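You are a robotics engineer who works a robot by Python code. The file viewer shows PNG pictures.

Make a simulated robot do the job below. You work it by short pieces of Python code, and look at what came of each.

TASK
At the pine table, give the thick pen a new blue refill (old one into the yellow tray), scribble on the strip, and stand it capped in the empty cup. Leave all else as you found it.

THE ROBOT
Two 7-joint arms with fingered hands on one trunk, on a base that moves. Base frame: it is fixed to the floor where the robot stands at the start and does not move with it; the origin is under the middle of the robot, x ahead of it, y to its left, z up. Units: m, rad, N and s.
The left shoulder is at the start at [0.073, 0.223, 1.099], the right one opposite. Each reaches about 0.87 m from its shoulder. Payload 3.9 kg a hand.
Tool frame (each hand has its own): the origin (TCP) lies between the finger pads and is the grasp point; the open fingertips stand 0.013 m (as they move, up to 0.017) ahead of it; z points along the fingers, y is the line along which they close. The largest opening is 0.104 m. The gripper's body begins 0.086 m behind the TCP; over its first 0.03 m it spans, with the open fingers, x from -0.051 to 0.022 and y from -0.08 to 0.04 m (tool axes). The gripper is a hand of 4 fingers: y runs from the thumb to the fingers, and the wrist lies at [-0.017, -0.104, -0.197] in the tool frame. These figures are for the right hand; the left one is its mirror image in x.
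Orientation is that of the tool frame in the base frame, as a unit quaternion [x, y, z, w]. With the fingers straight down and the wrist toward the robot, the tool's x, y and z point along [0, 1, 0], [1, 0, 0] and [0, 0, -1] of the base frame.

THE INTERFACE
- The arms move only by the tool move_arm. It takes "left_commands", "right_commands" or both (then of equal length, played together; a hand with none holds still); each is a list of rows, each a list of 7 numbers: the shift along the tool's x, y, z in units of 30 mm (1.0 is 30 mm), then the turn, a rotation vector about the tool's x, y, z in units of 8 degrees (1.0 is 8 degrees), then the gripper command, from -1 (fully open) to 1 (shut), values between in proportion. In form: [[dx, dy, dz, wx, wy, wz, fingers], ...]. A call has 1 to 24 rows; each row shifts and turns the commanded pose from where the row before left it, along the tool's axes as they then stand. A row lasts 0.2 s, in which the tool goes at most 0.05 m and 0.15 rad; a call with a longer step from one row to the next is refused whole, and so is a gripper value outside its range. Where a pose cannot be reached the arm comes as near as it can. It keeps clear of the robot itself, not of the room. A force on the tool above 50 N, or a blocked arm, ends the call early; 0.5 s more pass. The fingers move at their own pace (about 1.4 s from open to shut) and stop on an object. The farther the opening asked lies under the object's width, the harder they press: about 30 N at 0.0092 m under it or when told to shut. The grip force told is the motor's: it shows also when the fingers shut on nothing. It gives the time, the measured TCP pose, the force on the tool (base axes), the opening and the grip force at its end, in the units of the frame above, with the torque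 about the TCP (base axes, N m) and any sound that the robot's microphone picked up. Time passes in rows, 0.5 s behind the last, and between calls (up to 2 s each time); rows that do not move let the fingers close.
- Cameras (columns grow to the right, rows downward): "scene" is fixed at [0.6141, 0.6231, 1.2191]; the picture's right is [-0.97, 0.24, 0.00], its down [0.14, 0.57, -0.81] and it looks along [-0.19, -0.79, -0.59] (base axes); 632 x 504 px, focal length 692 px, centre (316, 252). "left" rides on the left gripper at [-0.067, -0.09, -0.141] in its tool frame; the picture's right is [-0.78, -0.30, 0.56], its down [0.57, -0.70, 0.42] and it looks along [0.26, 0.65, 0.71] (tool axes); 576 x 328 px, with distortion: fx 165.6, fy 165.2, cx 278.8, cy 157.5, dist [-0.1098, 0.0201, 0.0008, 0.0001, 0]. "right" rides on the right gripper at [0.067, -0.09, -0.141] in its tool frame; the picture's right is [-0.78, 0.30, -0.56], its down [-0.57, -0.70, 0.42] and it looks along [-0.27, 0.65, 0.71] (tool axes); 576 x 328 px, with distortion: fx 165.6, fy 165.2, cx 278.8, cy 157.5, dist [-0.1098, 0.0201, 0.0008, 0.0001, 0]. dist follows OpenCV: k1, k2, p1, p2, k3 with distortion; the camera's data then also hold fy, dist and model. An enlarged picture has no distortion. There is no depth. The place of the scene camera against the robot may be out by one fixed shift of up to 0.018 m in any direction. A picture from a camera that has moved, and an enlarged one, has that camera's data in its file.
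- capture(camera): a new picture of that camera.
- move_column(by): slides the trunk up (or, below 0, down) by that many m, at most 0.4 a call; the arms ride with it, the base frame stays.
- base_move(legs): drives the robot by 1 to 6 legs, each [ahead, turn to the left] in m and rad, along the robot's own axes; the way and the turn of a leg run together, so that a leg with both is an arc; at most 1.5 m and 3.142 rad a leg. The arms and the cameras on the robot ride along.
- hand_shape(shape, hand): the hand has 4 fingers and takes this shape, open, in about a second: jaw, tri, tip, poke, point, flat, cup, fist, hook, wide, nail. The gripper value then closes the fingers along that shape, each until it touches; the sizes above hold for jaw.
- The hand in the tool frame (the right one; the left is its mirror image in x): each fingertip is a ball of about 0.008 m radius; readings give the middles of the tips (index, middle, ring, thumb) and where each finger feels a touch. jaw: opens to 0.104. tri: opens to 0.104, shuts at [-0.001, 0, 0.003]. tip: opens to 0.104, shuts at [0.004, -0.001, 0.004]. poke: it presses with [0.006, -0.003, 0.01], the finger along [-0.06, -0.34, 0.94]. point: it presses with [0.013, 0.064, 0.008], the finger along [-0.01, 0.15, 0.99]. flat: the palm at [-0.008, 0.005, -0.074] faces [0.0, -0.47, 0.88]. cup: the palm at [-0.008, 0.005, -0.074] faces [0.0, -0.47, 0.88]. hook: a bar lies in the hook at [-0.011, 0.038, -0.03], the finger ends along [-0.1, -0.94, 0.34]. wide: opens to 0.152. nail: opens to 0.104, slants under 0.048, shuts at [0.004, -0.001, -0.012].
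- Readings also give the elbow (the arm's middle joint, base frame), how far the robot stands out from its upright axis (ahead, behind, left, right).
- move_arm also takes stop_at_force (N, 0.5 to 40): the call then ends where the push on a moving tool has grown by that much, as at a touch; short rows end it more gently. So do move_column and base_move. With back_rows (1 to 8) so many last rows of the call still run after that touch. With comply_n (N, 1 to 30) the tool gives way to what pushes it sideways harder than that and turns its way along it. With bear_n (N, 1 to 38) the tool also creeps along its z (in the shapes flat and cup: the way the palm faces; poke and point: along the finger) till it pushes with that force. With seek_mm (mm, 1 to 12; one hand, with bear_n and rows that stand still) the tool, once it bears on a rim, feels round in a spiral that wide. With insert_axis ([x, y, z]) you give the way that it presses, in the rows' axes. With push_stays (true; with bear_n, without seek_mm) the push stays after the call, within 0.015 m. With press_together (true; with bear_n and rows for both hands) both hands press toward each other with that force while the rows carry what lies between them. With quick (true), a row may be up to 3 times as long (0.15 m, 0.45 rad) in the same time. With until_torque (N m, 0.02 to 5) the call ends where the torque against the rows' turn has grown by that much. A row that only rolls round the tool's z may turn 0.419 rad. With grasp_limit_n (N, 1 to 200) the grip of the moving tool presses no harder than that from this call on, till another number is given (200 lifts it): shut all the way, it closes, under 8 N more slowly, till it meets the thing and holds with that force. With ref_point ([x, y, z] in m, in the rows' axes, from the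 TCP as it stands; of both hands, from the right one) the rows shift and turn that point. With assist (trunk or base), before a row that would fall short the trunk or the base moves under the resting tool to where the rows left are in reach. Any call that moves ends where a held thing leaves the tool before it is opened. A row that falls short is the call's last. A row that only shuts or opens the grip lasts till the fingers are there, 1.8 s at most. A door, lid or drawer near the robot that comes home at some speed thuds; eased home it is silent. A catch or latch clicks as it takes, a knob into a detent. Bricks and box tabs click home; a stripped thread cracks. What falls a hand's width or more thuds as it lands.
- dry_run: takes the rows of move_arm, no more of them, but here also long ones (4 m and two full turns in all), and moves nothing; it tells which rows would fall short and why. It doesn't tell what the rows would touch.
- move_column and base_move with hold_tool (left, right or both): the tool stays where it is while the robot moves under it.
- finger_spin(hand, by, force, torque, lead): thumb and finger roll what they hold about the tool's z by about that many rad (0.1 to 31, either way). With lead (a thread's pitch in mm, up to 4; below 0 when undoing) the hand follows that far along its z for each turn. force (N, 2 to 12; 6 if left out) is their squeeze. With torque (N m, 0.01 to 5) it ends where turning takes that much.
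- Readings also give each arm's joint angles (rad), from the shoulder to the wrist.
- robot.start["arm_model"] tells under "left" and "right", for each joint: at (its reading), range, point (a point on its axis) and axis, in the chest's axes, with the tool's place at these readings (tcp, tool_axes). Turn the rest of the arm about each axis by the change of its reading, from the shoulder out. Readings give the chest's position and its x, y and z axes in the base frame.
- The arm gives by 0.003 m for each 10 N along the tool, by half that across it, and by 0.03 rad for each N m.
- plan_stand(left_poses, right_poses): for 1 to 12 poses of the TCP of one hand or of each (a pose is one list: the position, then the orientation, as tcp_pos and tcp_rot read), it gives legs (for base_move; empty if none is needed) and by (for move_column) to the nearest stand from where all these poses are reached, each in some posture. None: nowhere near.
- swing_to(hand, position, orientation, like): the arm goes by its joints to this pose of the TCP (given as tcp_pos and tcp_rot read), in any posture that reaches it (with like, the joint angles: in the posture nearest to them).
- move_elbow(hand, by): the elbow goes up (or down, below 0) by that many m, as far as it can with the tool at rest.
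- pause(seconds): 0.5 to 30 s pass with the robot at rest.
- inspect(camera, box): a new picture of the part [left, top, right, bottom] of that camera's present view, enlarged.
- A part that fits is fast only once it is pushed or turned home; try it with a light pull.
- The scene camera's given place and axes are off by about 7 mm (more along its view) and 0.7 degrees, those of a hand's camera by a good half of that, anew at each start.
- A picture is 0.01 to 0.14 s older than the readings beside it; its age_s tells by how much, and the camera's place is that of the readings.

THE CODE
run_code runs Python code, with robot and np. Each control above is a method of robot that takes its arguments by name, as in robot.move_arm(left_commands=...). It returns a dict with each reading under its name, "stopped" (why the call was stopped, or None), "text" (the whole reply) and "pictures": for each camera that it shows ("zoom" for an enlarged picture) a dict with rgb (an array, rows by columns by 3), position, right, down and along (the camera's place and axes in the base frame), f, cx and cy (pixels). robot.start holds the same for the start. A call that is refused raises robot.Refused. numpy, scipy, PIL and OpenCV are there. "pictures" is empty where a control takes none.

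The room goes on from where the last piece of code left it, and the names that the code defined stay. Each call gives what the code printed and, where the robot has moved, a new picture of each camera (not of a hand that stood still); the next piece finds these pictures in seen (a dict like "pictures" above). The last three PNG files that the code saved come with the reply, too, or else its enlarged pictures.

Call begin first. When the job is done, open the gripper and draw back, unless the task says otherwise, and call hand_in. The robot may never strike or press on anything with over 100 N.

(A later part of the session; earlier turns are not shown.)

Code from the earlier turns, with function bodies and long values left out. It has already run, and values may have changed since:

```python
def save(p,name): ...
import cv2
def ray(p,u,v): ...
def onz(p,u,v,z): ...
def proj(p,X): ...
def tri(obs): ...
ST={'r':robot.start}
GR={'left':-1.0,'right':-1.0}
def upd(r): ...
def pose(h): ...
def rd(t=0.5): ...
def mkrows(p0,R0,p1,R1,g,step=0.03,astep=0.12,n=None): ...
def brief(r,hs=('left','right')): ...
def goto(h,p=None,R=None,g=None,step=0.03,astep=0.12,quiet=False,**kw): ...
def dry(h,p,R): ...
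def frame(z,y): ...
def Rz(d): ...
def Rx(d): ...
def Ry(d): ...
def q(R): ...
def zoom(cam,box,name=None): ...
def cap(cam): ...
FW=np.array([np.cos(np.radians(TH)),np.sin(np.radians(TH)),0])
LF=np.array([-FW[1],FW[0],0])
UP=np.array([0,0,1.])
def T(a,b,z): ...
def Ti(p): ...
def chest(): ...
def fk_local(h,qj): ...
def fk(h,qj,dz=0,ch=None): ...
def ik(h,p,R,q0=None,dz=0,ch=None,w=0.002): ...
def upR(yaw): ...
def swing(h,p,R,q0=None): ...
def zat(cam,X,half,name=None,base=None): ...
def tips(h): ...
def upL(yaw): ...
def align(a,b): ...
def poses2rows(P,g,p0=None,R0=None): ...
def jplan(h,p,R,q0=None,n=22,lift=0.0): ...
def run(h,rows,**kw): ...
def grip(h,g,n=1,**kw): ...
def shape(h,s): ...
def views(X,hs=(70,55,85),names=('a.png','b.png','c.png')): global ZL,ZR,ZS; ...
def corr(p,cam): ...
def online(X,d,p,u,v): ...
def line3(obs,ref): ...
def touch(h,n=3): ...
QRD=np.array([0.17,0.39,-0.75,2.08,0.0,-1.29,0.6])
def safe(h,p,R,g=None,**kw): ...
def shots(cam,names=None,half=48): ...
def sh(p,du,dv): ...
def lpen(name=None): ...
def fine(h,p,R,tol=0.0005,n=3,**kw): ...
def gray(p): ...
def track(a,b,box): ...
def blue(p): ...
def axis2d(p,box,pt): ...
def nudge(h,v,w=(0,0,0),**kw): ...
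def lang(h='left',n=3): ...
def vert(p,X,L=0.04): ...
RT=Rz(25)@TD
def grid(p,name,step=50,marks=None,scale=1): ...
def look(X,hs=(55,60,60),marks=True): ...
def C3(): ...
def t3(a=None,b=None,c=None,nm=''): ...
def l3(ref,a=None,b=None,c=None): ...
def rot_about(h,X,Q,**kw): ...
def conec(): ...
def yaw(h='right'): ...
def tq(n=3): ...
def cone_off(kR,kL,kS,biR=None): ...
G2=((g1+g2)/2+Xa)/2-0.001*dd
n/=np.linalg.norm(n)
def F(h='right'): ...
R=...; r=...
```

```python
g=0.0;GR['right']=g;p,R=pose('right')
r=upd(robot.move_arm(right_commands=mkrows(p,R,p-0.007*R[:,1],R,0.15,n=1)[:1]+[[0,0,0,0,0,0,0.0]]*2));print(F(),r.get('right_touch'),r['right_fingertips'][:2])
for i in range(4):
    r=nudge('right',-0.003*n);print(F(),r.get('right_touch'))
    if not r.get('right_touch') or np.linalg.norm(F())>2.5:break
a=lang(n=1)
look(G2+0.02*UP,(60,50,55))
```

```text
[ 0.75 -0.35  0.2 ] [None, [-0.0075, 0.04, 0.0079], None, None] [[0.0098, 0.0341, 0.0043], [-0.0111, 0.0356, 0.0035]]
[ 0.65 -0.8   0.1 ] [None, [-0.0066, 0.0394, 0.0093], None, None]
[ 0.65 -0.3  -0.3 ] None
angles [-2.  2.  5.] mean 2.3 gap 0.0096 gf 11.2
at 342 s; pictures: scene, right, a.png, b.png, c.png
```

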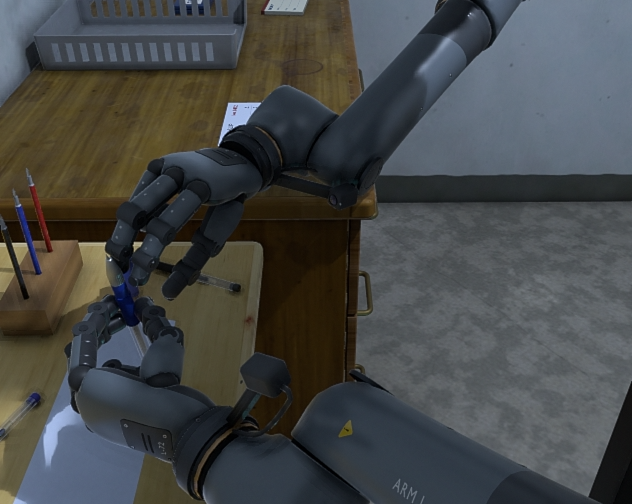

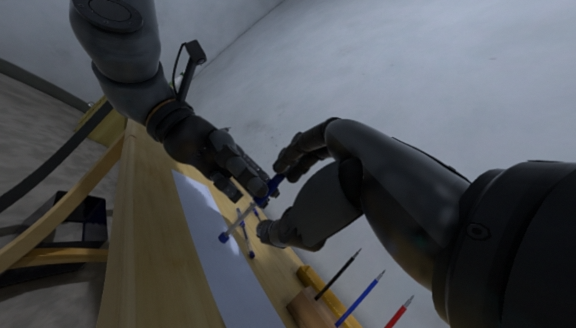

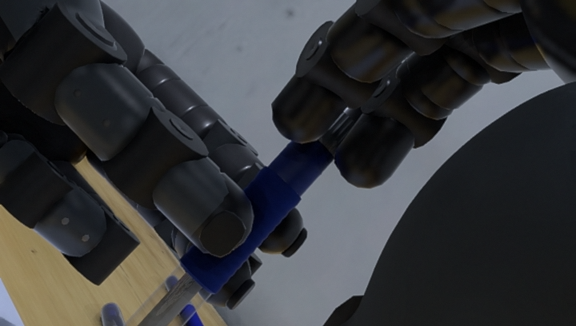

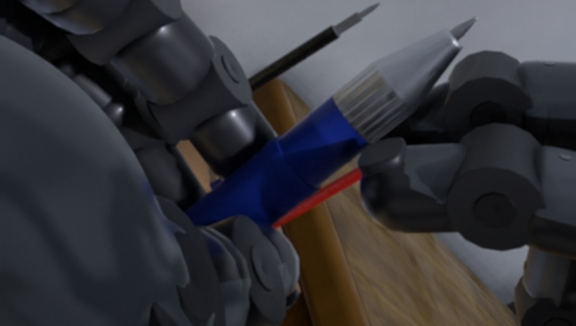

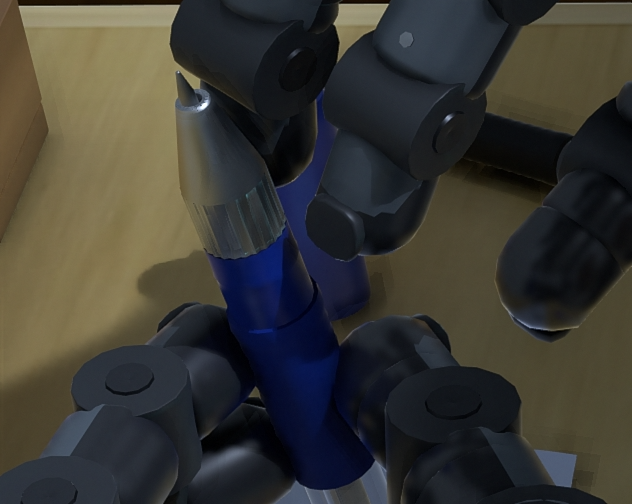

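```python
p,R=pose('right')
r=goto('right',p-0.03*n,R,step=0.01,quiet=True)
r=grip('left',1.0,1,grasp_limit_n=8)
r=goto('right',p-0.03*n-0.04*LF+0.01*UP,R,step=0.015)
Kc=T(0.612,0.30,0.885)
look(Kc,(48,48,52))
```

```text
right p [0.5994 0.0823 0.8736] q [0.345 0.835 0.363 0.229] F [0.1, 0.0, -0.5] T [0.02, 0.02, 0.01] gap 0.0524 gf 0.0
  > left_touch: [[-0.0078, 0.0074, 0.0033], [0.0113, 0.0059, 0.0022], -, [-0.0002, -0.005, 0.002]]
  err mm [-1.0364  0.1768 -0.3   ] deg 0.0
at 345 s; pictures: scene, right, a.png, b.png, c.png
```

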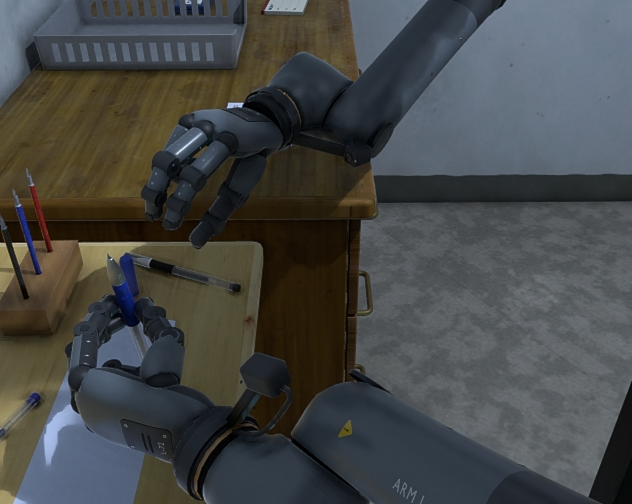

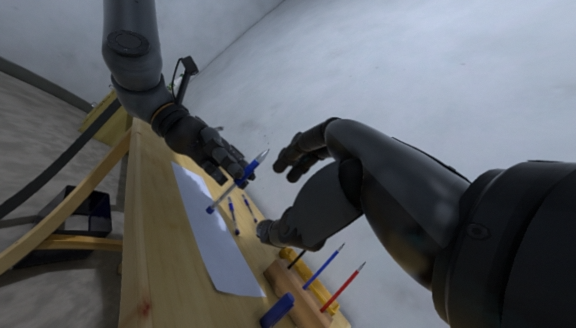

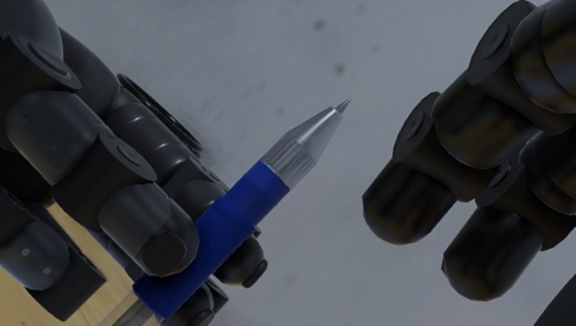

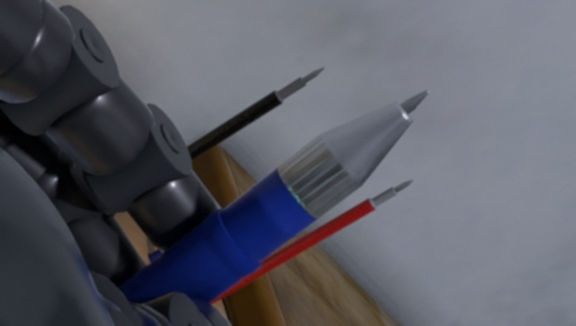

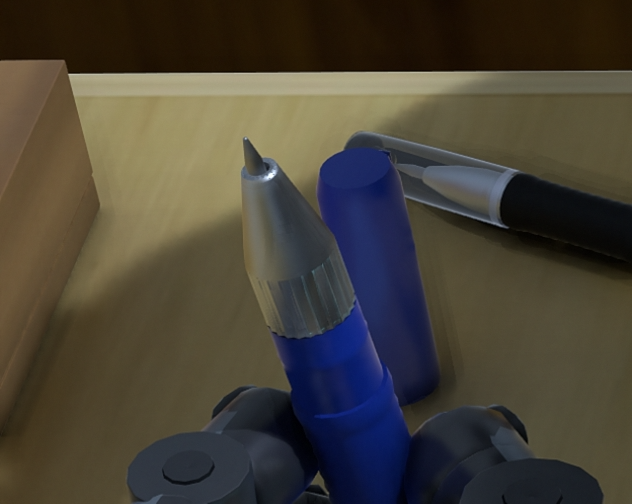

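```python
tip=t3((351,98),(428,90),(245,136),'tip');kc=t3((285,163),(320,176),(303,284),'knurl centre')
Xa,dd=l3(kc,((351,98),(152,300)),((428,90),(240,235)),((245,136),(339,395)))
pl,Rl=pose('left');print(Rl.T@dd,Rl.T@(kc-pl))
p,R=pose('right')
r=safe('right',T(0.58,0.20,0.94),R,quiet=True)
rows=jplan('right',T(0.60,0.22,0.95),RT,QRD,n=14);t=robot.dry_run(right_commands=rows)['text'];print(t);assert 'every row' in t
r=run('right',rows)
r=shape('right','tip');r=grip('right',0.5,1)
K=(kc+Xa)/2
r=rot_about('left',K,align(dd,UP))
PIN=np.array([0.0042,-0.001,0.0035])
r=safe('right',K+0.04*UP-RT@PIN,RT,quiet=True)
r=goto('right',K+0.001*UP-RT@PIN,RT,step=0.006,stop_at_force=2)
look(K,(48,48,52))
```

```text
tip [0.6111 0.3036 0.9123] res [0.7 1.1 1.2] in right [16.4 97.1 52.7]
knurl centre [0.6083 0.302  0.8874] res [0.9 1.4 1.2] in right [21.  76.3 66. ]
axis [0.6088 0.3019 0.8874] [0.0946 0.0655 0.9934] [ 0.3 -1.   1. ] [1.42 0.98 0.01]
[-0.9978  0.0632 -0.019 ] [-0.0369  0.0021  0.0014]
ik [ 0.05  0.48 -0.62  2.32  0.19 -1.43  0.42] 0.0 0.19 [ 0.26 -0.04  1.01]
every row is in reach
right fingertips at the last pose, as now bent (base frame): [[0.665, 0.105, 0.947], [0.67, 0.085, 0.947], [0.634, 0.057, 1.005], [0.6, 0.08, 0.948]]
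right p [0.6337 0.0887 0.9511] q [0.621 0.784 0.002 0.001] F [0.2, -0.1, 0.3] T [0.0, 0.02, 0.03] gap 0.0524 gf 0.0
  > left_touch: [[-0.0082, 0.0072, 0.0035], [0.0116, 0.0064, 0.0031], -, [-0.0002, -0.0066, 0.0026]]
[0.152, 0.689, -0.712, 2.346, 0.278, -1.353, 0.606]
right p [0.6602 0.161  0.8932] q [0.624 0.781 0.001 0.   ] F [0.7, 0.6, -0.5] T [-0.02, -0.03, 0.03] gap 0.0258 gf 0.0
  > left_touch: [[-0.0076, 0.0071, 0.0042], [0.0118, 0.0053, 0.0028], -, [0.0002, -0.0062, 0.0028]]
  err mm [-0.6086 -0.5002  1.2995] deg 0.13
at 356 s; pictures: scene, right, left, a.png, b.png, c.png
```

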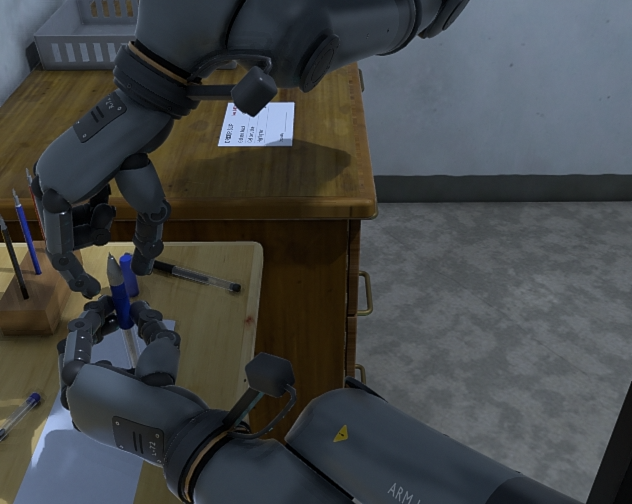

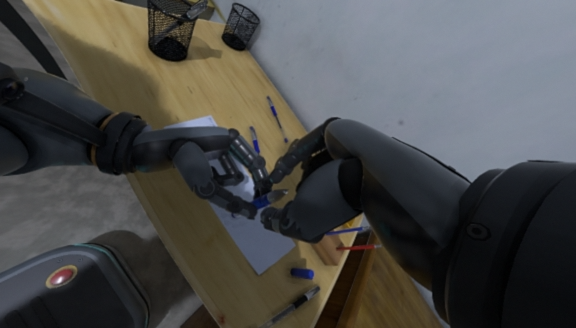

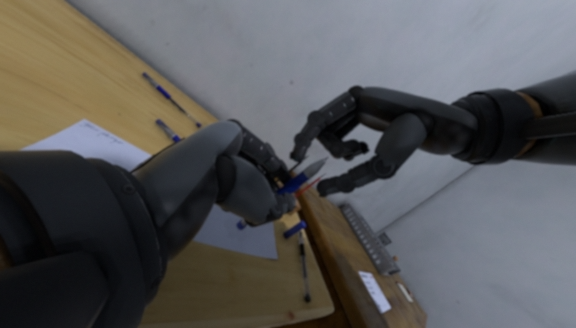

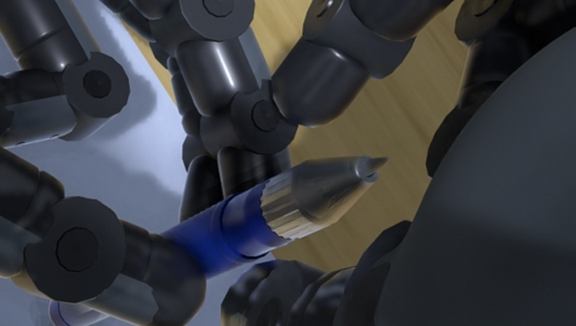

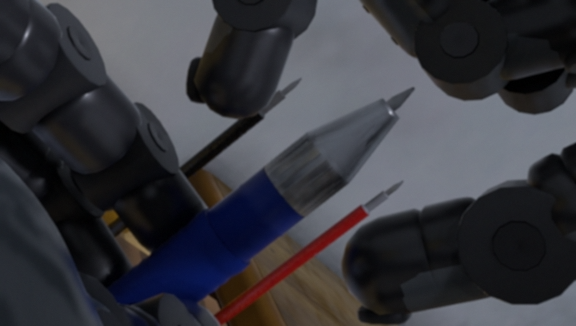

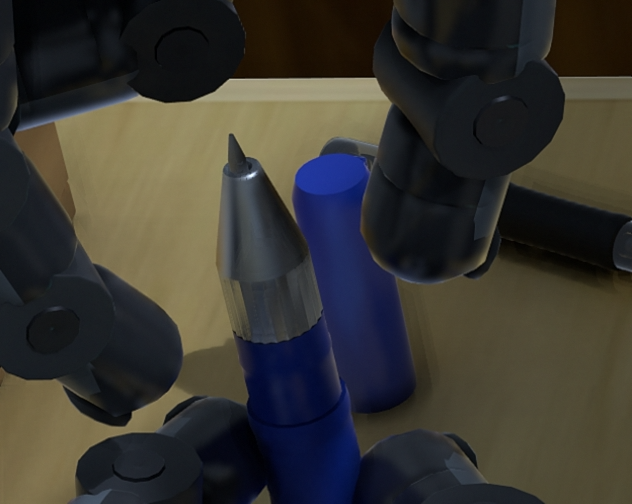

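```python
bi=t3((310,88),(236,80),(124,354),'index');bt=t3(None,(382,257),(421,220),'thumb')
tip=t3((388,158),(414,87),(231,133),'tip');kc=t3((298,198),(305,177),(271,286),'knurl centre')
Xa,dd=l3(kc,((388,158),(75,314)),((414,87),(230,237)),((231,133),(306,470)))
p,R=pose('right');o=R.T@(kc-bi)-np.array([-0.0043,-0.0200,0]);print(o*1000, R.T@(kc-(bi+bt)/2)*1000)
r=nudge('right',R@o)
r=grip('left',1.0,1,grasp_limit_n=13)
r=grip('right',0.7,1)
r=grip('right',1.0,4,grasp_limit_n=6)
def pinch(n=2):
    out=[]
    for i in range(n):
        r=rd();t=r.get('right_touch');f=np.array(r['right_fingertips'])
        if not t or not t[0] or not t[3]: print('contact lost',t);return None
        e=f[0]-f[3];e[2]=0;D=np.linalg.norm(e);e/=D;s=np.array([e[1],-e[0],0])
        oi=np.array(t[0])-f[0];ot=np.array(t[3])-f[3]
        out.append([oi@s*1000,ot@s*1000,D*1000,np.degrees(np.arctan2(e[0],e[1])),*((f[0]+f[3])/2*1000),(r['right_torque'][2]-r['left_torque'][2])/2*1000,*F()])
    o=np.mean(out,0);print('side idx %.1f thumb %.1f D %.1f line %.0f mid (%.1f %.1f %.1f) Tz %.0f F (%.1f %.1f %.1f)'%tuple(o),'gf',r['right_grip_force']);return o
o=pinch(3)
look(K,(48,48,52))
```

```text
index [0.6246 0.3146 0.8883] res [1.2 1.5 1. ] in right [ 9.3 19.6  4.9]
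thumb [0.5904 0.2942 0.8915] res [1.2 1.2] in right [  5.2 -20.    1.7]
tip [0.6106 0.299  0.9116] res [1.5 2.  1.3] in right [  1.1   0.3 -18.4]
knurl centre [0.609  0.2997 0.887 ] res [1.6 1.8 0.6] in right [ 2.3 -0.9  6.2]
axis [0.6112 0.2976 0.8869] [0.0101 0.015  0.9998] [ 0.6 -1.3  0.9] [1.59 0.69 0.02]
[-2.6262 -0.4666  1.3166] [-4.8974 -0.6607  2.9359]
side idx -0.9 thumb 1.1 D 23.2 line 20 mid (3.8 -0.6 2.6) Tz 10 F (0.6 0.6 -0.2) gf 6.3
at 361 s; pictures: scene, right, a.png, b.png, c.png
```

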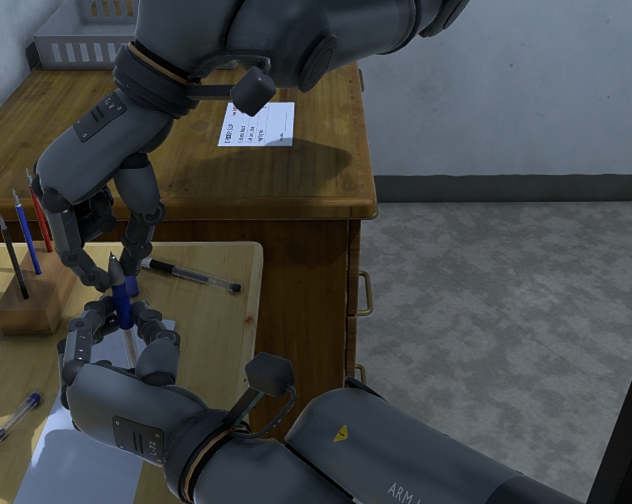

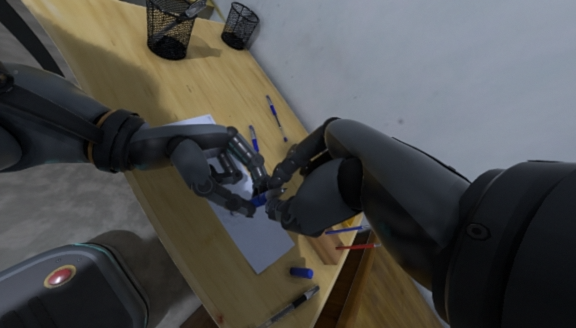

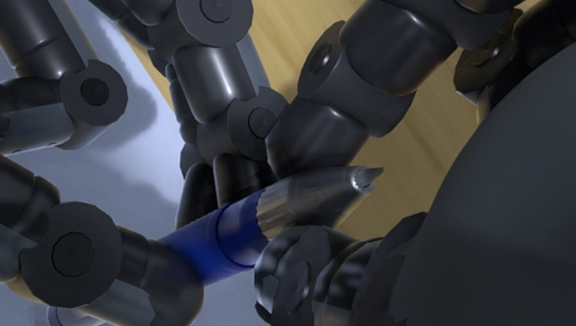

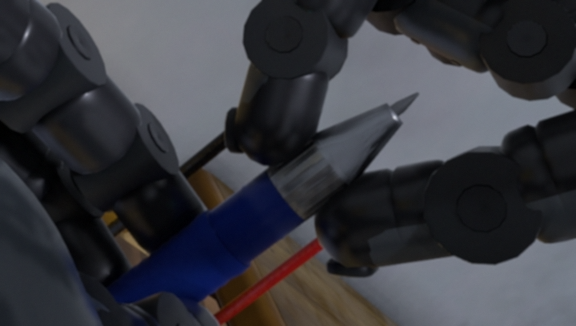

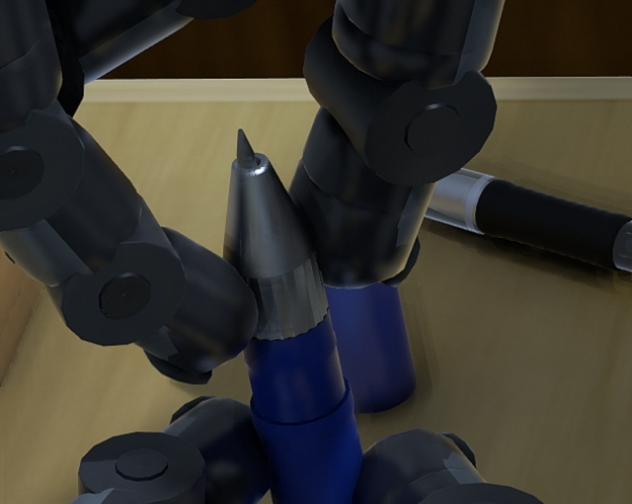

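```python
r=grip('right',1.0,2,grasp_limit_n=12);o=pinch(2)
def pinc():
    p,R=pose('right');f=np.array(ST['r']['right_fingertips']);return p+R@((f[0]+f[3])/2)
SB=[72,240,177,324];LB_=[262,145,358,200]
crops=[]
def snap():
    a=zoom('scene',SB)['rgb'];b=zoom('left',LB_)['rgb'];crops.append((a,b))
snap()
for i in range(7):
    r=rot_about('right',pinc(),Rz(5),astep=0.05,stop_at_force=3)
    print(round(yaw()),end=' ');o=pinch(1);snap()
    if r['stopped'] or o is None or abs(o[0]+o[1])/2>2.2:break
lang(n=1)
im=np.vstack([np.hstack([cv2.resize(c[0][200:380,210:370],None,fx=1.9,fy=1.9,interpolation=cv2.INTER_CUBIC) for c in crops[j:j+4]]) for j in range(0,len(crops)//4*4,4)]);save(im,'a.png')
im=np.vstack([np.hstack([cv2.resize(c[1][90:270,220:380],None,fx=1.9,fy=1.9,interpolation=cv2.INTER_CUBIC) for c in crops[j:j+4]]) for j in range(0,len(crops)//4*4,4)]);save(im,'b.png')
```

```text
side idx -0.1 thumb 0.1 D 21.0 line 24 mid (4.0 -0.4 3.3) Tz 7 F (0.1 0.3 0.1) gf 12.1
30 side idx -0.4 thumb 0.2 D 21.0 line 24 mid (4.0 -0.4 3.3) Tz -5 F (0.6 0.5 1.0) gf 12.1
35 side idx -1.0 thumb 0.6 D 23.3 line 22 mid (3.8 -1.5 2.9) Tz -15 F (0.6 0.6 0.6) gf 12.0
40 side idx -1.1 thumb -2.1 D 22.8 line 18 mid (4.6 -1.5 3.1) Tz -35 F (1.2 0.5 0.9) gf 11.8
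45 side idx 0.1 thumb -1.1 D 22.8 line 18 mid (4.6 -1.5 3.1) Tz -50 F (0.8 0.7 0.8) gf 12.4
50 side idx 1.8 thumb 0.7 D 23.6 line 16 mid (4.3 -1.0 3.4) Tz -40 F (0.9 0.1 0.8) gf 12.6
55 side idx 2.1 thumb 1.1 D 22.3 line 21 mid (3.9 -1.5 2.4) Tz 10 F (1.0 0.8 0.8) gf 5.8
60 side idx 2.4 thumb 1.2 D 22.6 line 20 mid (4.1 -1.7 2.3) Tz -5 F (1.2 -0.4 0.3) gf 5.6
angles [10.  5.  1.] mean 4.1 gap 0.0098 gf 12.6
at 372 s; pictures: scene, right, a.png, b.png
```

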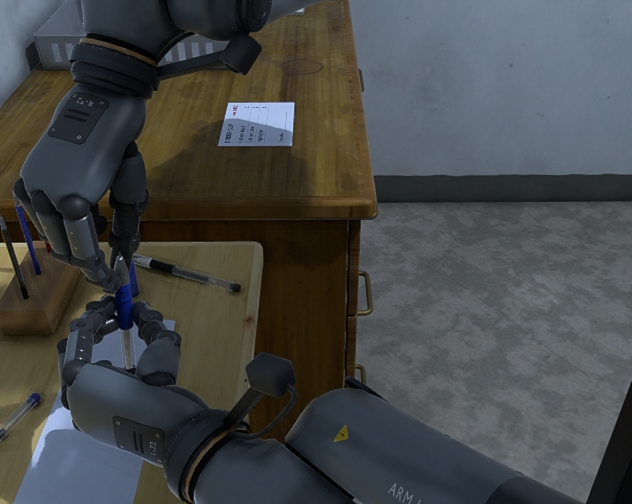

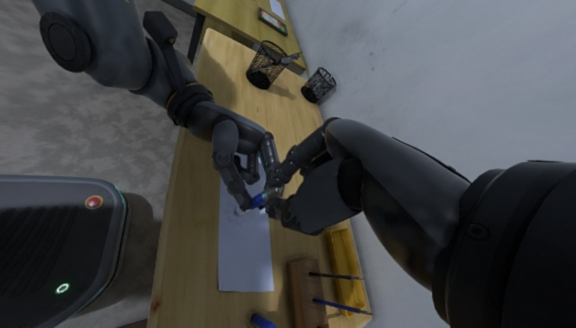

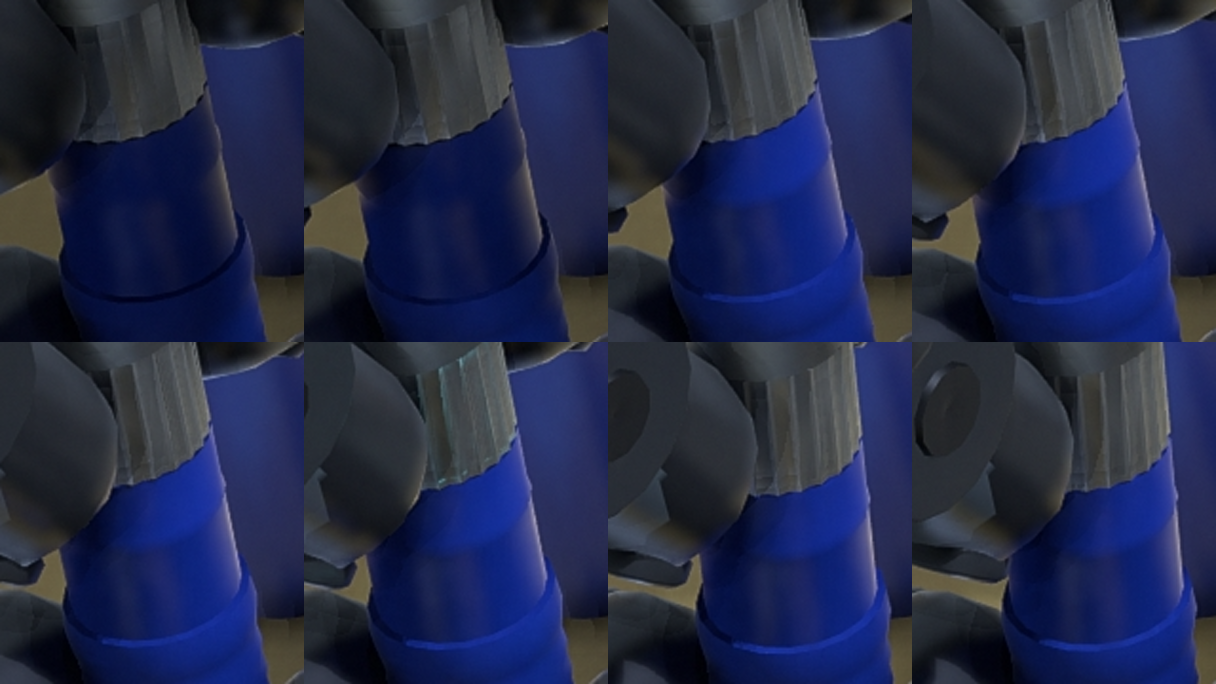

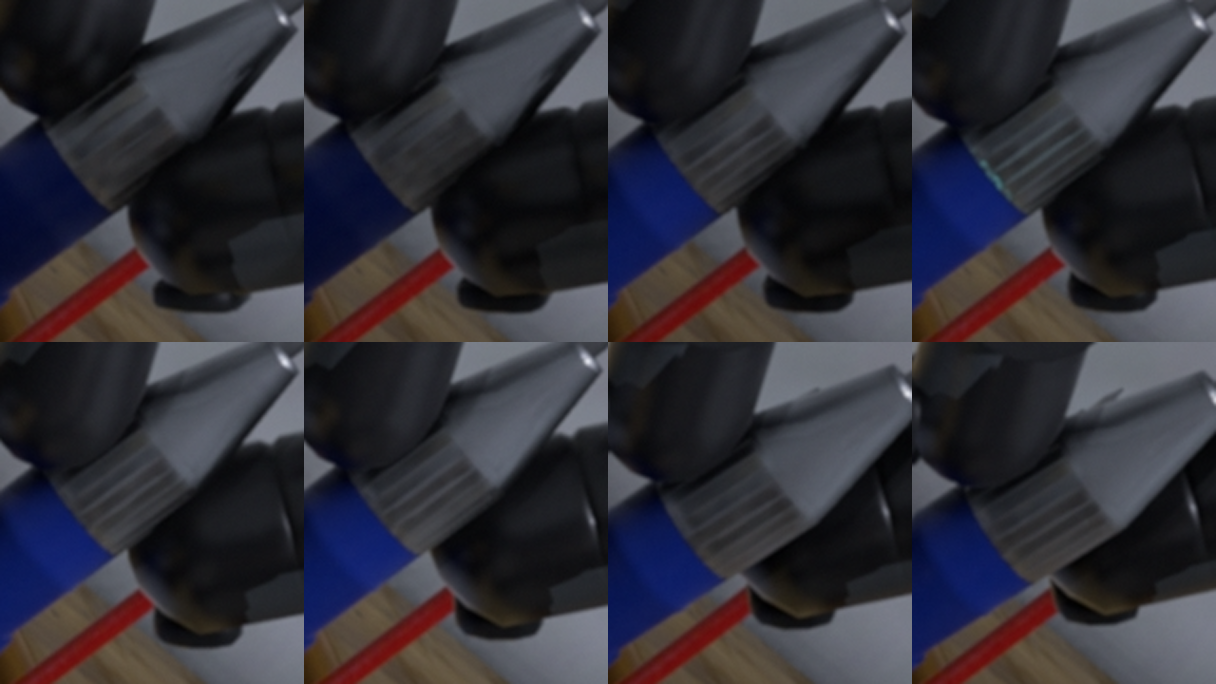

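```python
r=grip('right',0.7,2)
K1=pinc()
r=rot_about('right',K1,Rz(20-yaw()),astep=0.1,stop_at_force=3)
look(K,(48,48,52))
```

```text
at 376 s; pictures: scene, right, a.png, b.png, c.png
```

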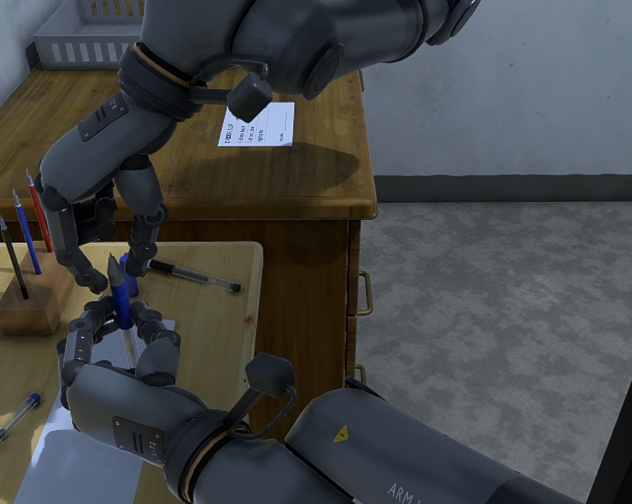

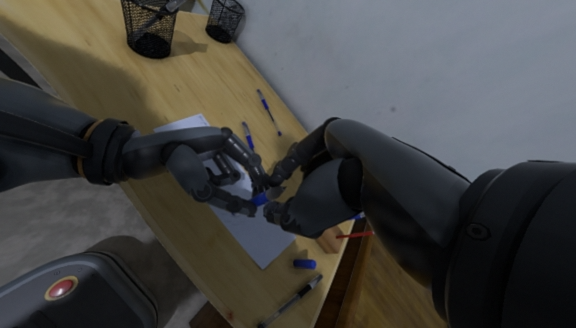

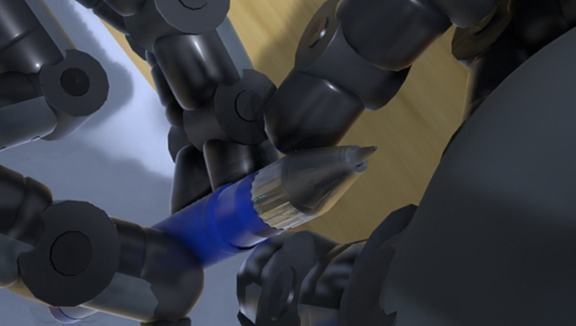

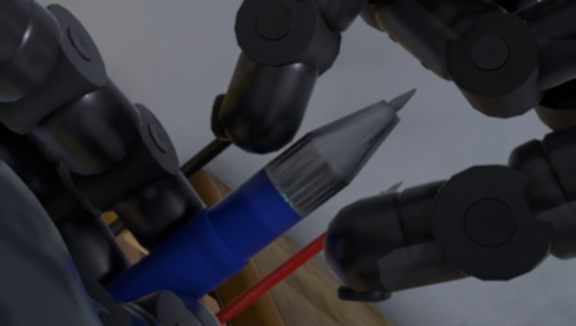

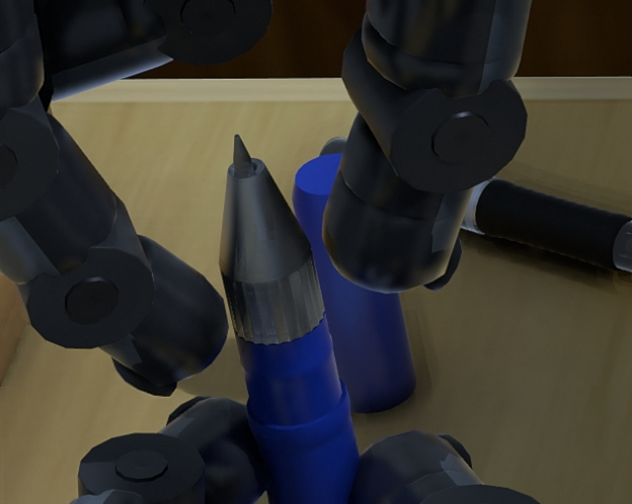

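```python
bi=t3((302,116),(261,116),(169,335),'index');kc=t3((287,191),(306,177),(274,288),'knurl centre')
p,R=pose('right');o=R.T@(kc-bi)-np.array([-0.0040,-0.0155,-0.001]);print(o*1000,ST['r']['right_fingertips'])
r=nudge('right',R@o)
r=grip('right',1.0,4,grasp_limit_n=4);o=pinch(2)
z0=pose('right')[0][2];n_=0
for i in range(9):
    r=nudge('right',0.001*UP);n_+=1;r=rd(0.5)
    print(n_,round((r['right_mean force'][2]-r['left_mean force'][2])/2,2),r['right_grip_force'],r.get('right_touch'))
    if not r.get('right_touch'):break
look(K,(0,48,52))
```

```text
index [0.62   0.3093 0.8877] res [0.9 0.9 1.4] in right [ 9.3 12.6  4.9]
knurl centre [0.6078 0.3013 0.8876] res [1.4 1.4 0.3] in right [ 6.  -1.6  5. ]
[0.6401 1.3435 1.0429] [[0.0078, 0.0139, 0.004], [-0.0108, -0.0033, -0.0491], [-0.03, -0.0057, -0.0579], [-0.0001, -0.0165, 0.0027]]
side idx -1.0 thumb -0.0 D 22.9 line 24 mid (3.6 -1.1 3.8) Tz -10 F (-0.4 -0.2 0.2) gf 4.0
1 -0.8 3.3 [[0.0049, 0.0051, 0.0035], None, None, [0.0033, -0.0062, 0.0033]]
2 -1.11 2.7 [[0.0052, 0.005, 0.0044], None, None, [0.0036, -0.0064, 0.0034]]
3 -2.4 4.1 [[0.0052, 0.0047, 0.005], None, None, [0.0022, -0.0061, 0.0021]]
4 -3.36 3.9 [[0.005, 0.0049, 0.0055], None, None, [0.0022, -0.0058, 0.003]]
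5 -3.9 4.1 [[0.0053, 0.0047, 0.0055], None, None, [0.0035, -0.0061, 0.0027]]
6 -4.08 4.1 [[0.0048, 0.0051, 0.0047], None, None, [0.0025, -0.0061, 0.0033]]
7 -3.8 4.2 [[0.0057, 0.0048, 0.0057], None, None, [0.0034, -0.0059, 0.0048]]
8 -0.43 3.3 [[0.008, 0.0024, 0.005], None, None, [0.0036, -0.0048, 0.004]]
9 -0.62 2.7 [[0.0083, 0.0026, 0.0053], None, None, [0.0028, -0.0052, 0.0046]]
at 388 s; pictures: scene, right, b.png, c.png
```

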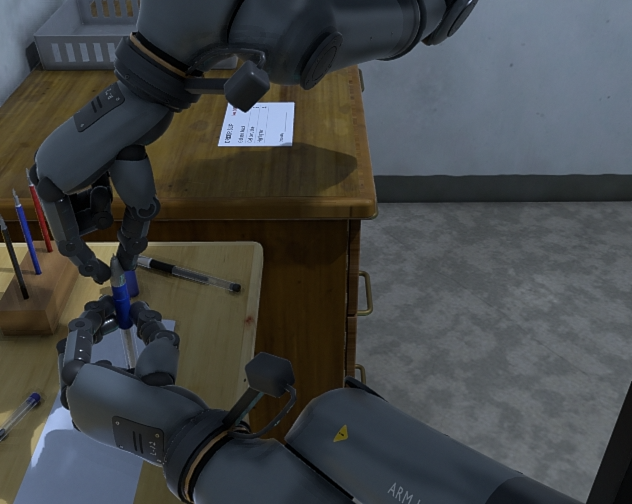

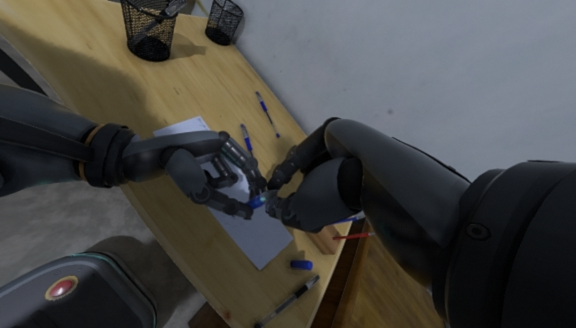

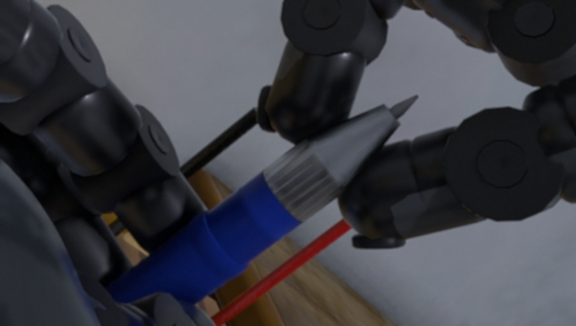

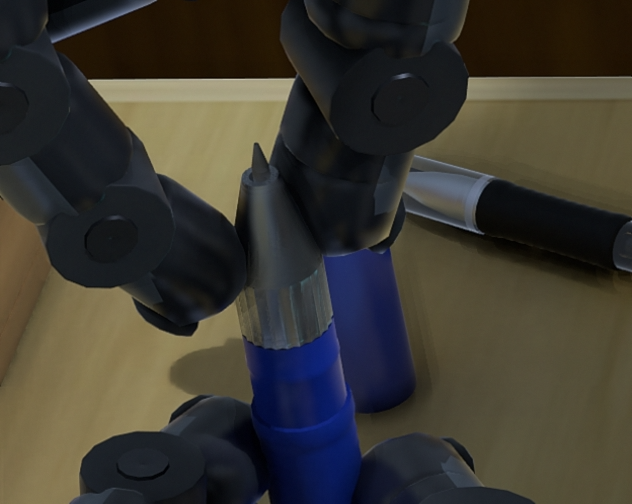

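```python
r=grip('right',0.7,2)
r=nudge('right',-0.0095*UP)
r=grip('right',1.0,4,grasp_limit_n=12);o=pinch(2)
r=grip('left',1.0,2,grasp_limit_n=3.5);lang(n=1)
LB0=zoom('left',LB_)
for i in range(9):
    r=nudge('right',-0.001*UP);r=rd(0.5)
    fz=(r['right_mean force'][2]-r['left_mean force'][2])/2
    LB1=zoom('left',LB_);d_,m=track(LB0,LB1,(330,85,420,150))
    print(i+1,round(fz,2),r['left_grip_force'],r['right_grip_force'],(d_/6).round(2),round(m,2))
    if np.linalg.norm(d_)/6>3.5:break
save(np.vstack([LB0['rgb'],LB1['rgb']]),'b.png')
r=nudge('right',np.array([0,0,fz*0.0007]));print(F())
r=grip('left',1.0,2,grasp_limit_n=10);lang(n=1);o=pinch(1)
look(K,(0,0,52))
```

```text
side idx 0.5 thumb 0.9 D 23.4 line 19 mid (4.2 -0.4 3.1) Tz -15 F (-0.3 -0.3 -0.3) gf 8.9
angles [ 13. -10.  -2.] mean -0.0 gap 0.01 gf 3.7
1 0.22 3.2 6.0 [-0.42  0.31] 0.99
2 1.14 3.9 4.8 [-0.37  0.32] 0.96
3 1.96 3.6 7.2 [-33.36  -2.72] 0.66
[ 1.9  -0.75 -0.8 ]
angles [-2.  0.  2.] mean 0.5 gap 0.0095 gf 9.8
contact lost None
at 401 s; pictures: scene, right, b.png, c.png
```

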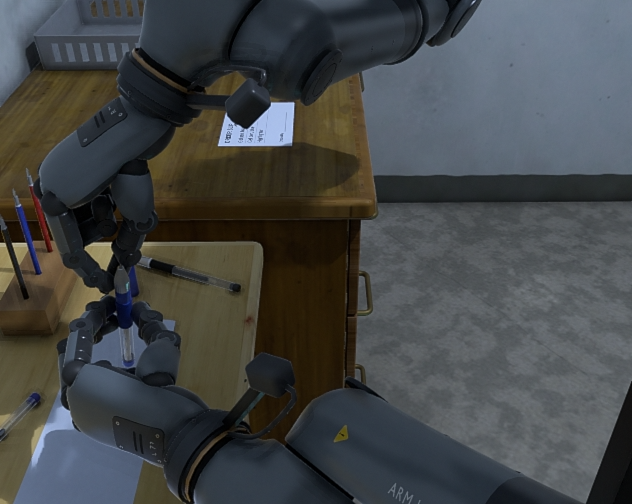

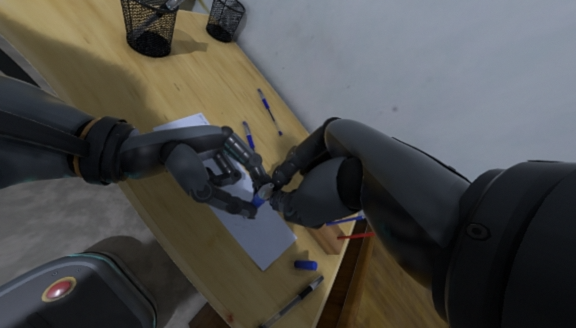

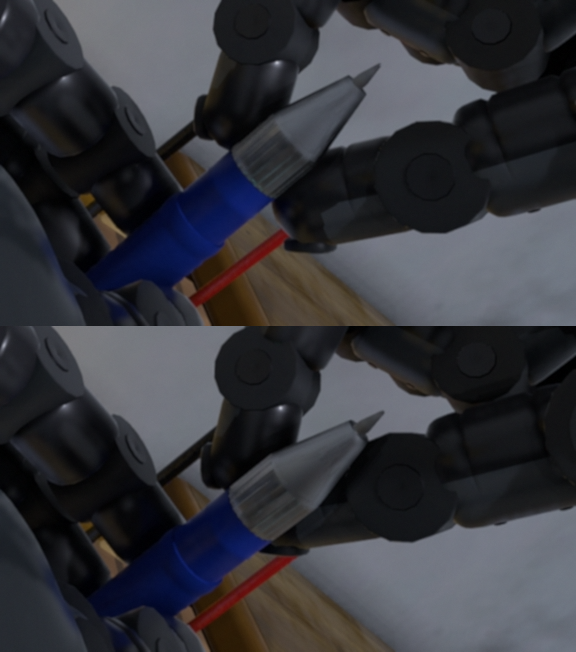

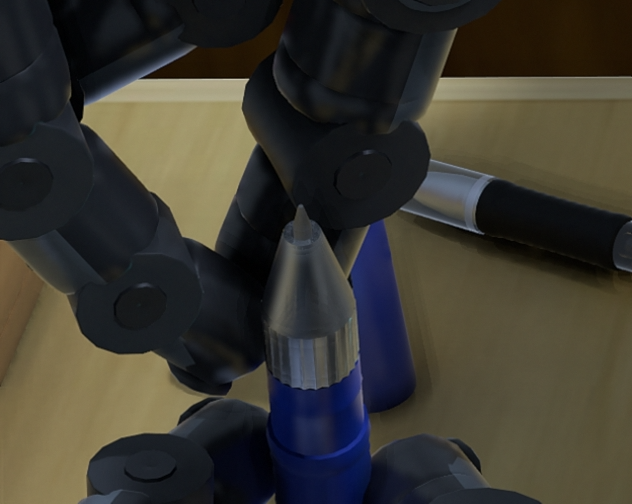

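```python
r=grip('right',0.3,3)
p,R=pose('right')
r=goto('right',p+0.05*UP,R,step=0.012,quiet=True)
r=goto('right',p+0.06*UP-0.06*LF-0.02*FW,R,quiet=True)
r=shape('right','tri');r=grip('right',0.5,1)
lang(n=1)
look(K-0.025*UP,(55,70,80))
```

```text
angles [ 1.  3. -5.] mean -1.4 gap 0.0093 gf 9.7
at 408 s; pictures: scene, right, a.png, b.png, c.png
```

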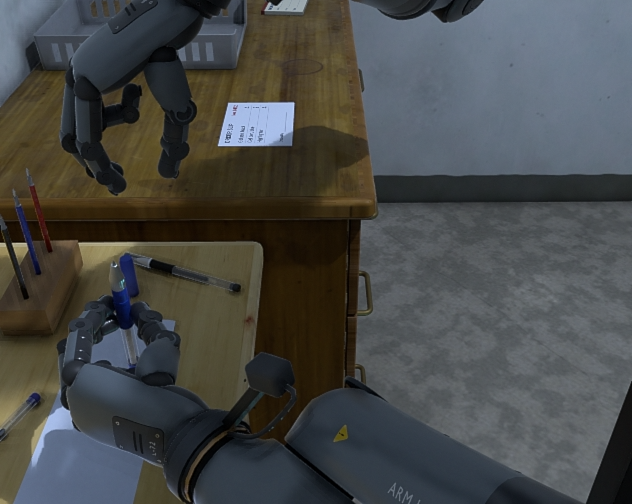

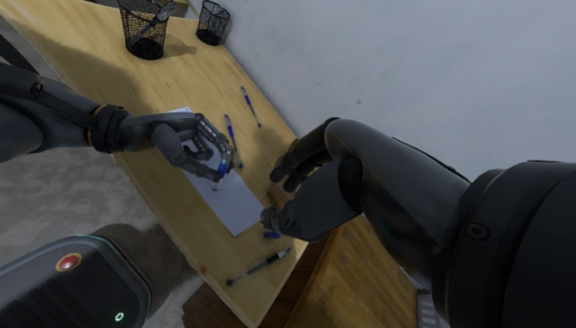

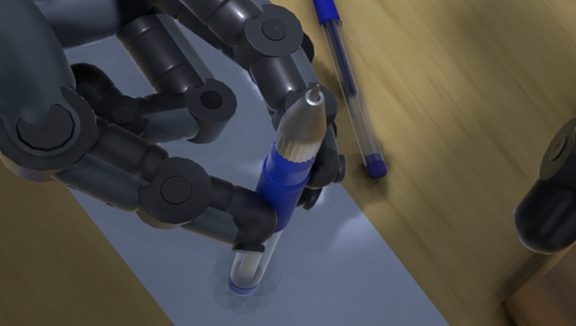

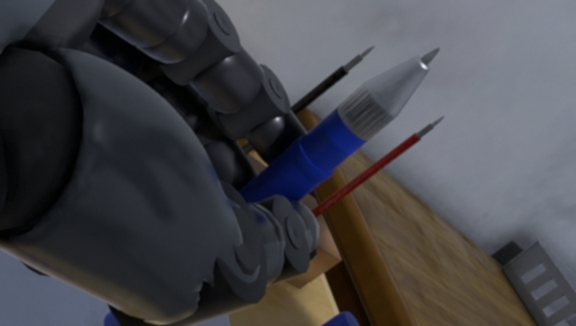

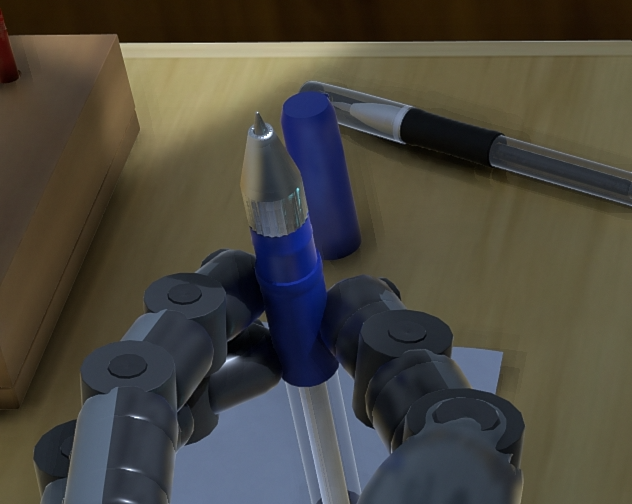

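```python
tip=t3((319,85),(440,47),(258,111),'tip');kc=t3((299,140),(365,112),(277,201),'knurl centre')
Xa,dd=l3(kc,((319,85),(243,287)),((440,47),(275,188)),((258,111),(336,500)))
pl,Rl=pose('left');print(Rl.T@dd,Rl.T@(kc-pl))
K=(kc+Xa)/2
Q=align(dd,UP)
Kn=T(0.572,0.30,0.87)
r=safe('left',Kn+Q@(pl-K),Q@Rl,quiet=True,step=0.01,astep=0.04)
look(Kn-0.04*UP,(60,70,80))
print(r['left_joint angles'],r['left_contact_force'])
pl,Rl=pose('left');print('wrist',Ti(pl+Rl@np.array([0.017,-0.104,-0.197])))
```

```text
tip [0.6038 0.3119 0.9113] res [0.9 1.  0.4] in right [68.5 37.  35.2]
knurl centre [0.6048 0.3078 0.8864] res [2.  1.8 0.3] in right [64.2 36.5 60.1]
axis [0.6054 0.3088 0.8863] [-0.0583  0.1426  0.9881] [ 0.2 -0.5  0.5] [1.39 1.04 0.  ]
[-0.9847  0.0235 -0.1724] [-0.0356 -0.0003 -0.0033]
[0.058, 0.754, -1.077, 1.829, 1.215, 0.358, 0.712] [-0.1, 0.0, -1.1]
wrist [0.4423 0.4822 0.849 ]
at 410 s; pictures: scene, left, a.png, b.png, c.png
```

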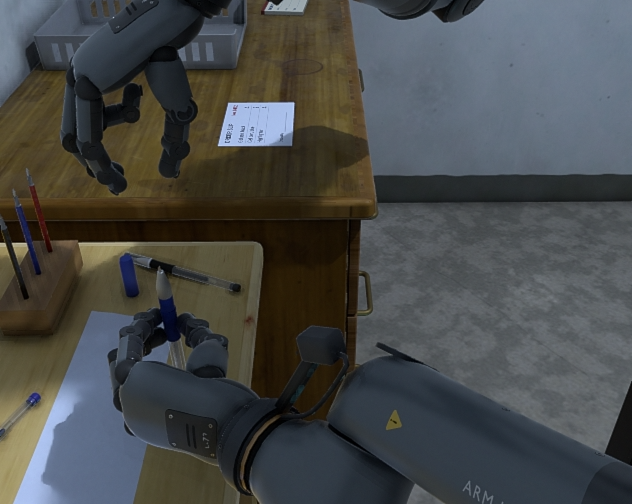

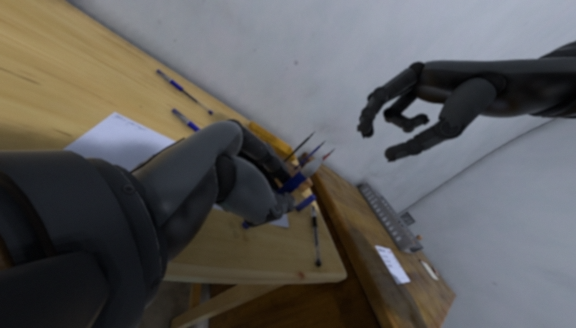

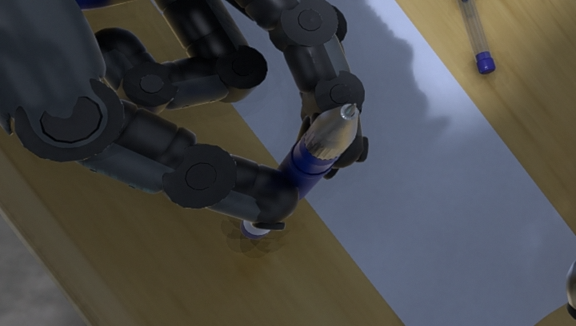

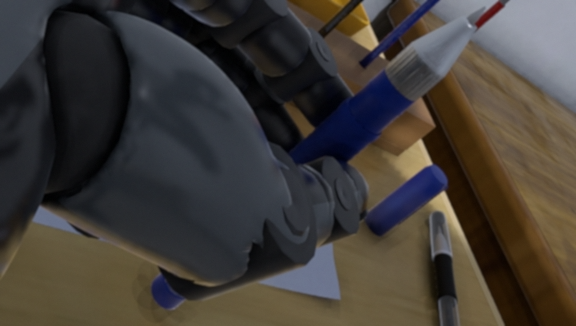

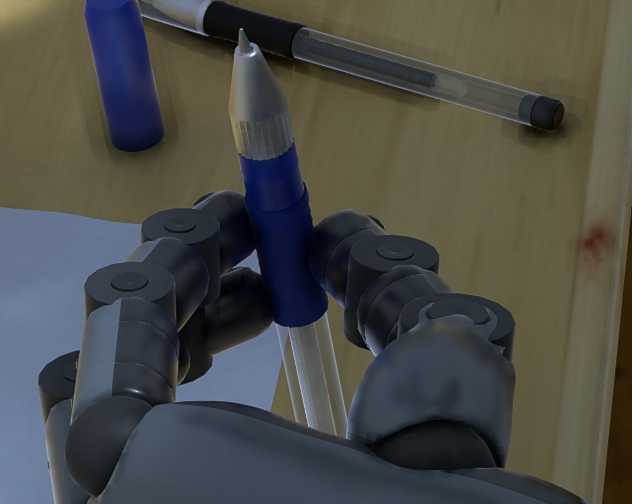

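```python
tip=t3((353,104),(485,8),(241,28),'tip');kc=t3((326,140),(414,70),(264,126),'knurl centre');tl=t3((255,229),(166,294),None,'tail')
Xa,dd=l3(kc,((353,104),(255,229)),((485,8),(166,294)),((241,28),(316,420)))
K=(kc+Xa)/2
r=rot_about('left',K,align(dd,UP))
pl,Rl=pose('left');z0=pl[2]
r=goto('left',pl-0.025*UP,Rl,step=0.0015,stop_at_force=2)
r=rd();print(r['left_mean force'],r['left_touch']);K=K+(pose('left')[0]-pl);print(Ti(K))
TRI=np.array([-0.001,0.001,0.0035])
r=safe('right',K+0.045*UP-RT@TRI,RT,quiet=True)
r=goto('right',K+0.0*UP-RT@TRI,RT,step=0.006,stop_at_force=2)
look(K,(48,48,52))
```

```text
tip [0.5722 0.3001 0.8956] res [2.5 1.5 1.2] in right [68.   3.4 51.1]
knurl centre [0.5706 0.3001 0.8715] res [3.8 2.8 1.2] in right [68.5  1.9 75.2]
tail [0.5662 0.3    0.7671] res [3.4 3.4] in right [ 69.9  -2.3 179.6]
axis [0.5727 0.3006 0.8715] [ 0.0238 -0.0005  0.9997] [ 0.1 -0.2  0.1] [1.4  1.02 0.01]
left p [0.625  0.1717 0.8185] q [ 0.571  0.505 -0.462  0.452] F [0.2, -0.7, 2.4] T [-0.01, -0.02, 0.01] gap 0.0094 gf 9.8
STOPPED stopped in row 14 (left hand): the force on the tool changed by as much as was asked; the commanded pose now lies on the row's line, as far along as the tool got
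  > left_touch: [[-0.0071, 0.007, 0.0039], [0.0105, 0.006, 0.0033], -, [-0.0006, -0.0056, 0.0023]]
  err mm [0.6 0.3 8.3] deg 0.09
[-0.09, 0.48, 1.54] [[-0.0073, 0.0076, 0.0031], [0.0109, 0.0058, 0.0028], None, [-0.0002, -0.0064, 0.0015]]
[0.5721 0.3008 0.8548]
right p [0.6211 0.1725 0.8583] q [ 0.624  0.781  0.002 -0.001] F [0.1, 0.7, -0.4] T [0.0, -0.01, 0.02] gap 0.024 gf 0.1
  > left_touch: [[-0.007, 0.007, 0.004], [0.0112, 0.0059, 0.0027], -, [0.0005, -0.0064, 0.0026]]
  err mm [-0.7139 -0.2435 -0.0045] deg 0.26
at 417 s; pictures: scene, right, left, a.png, b.png, c.png
```

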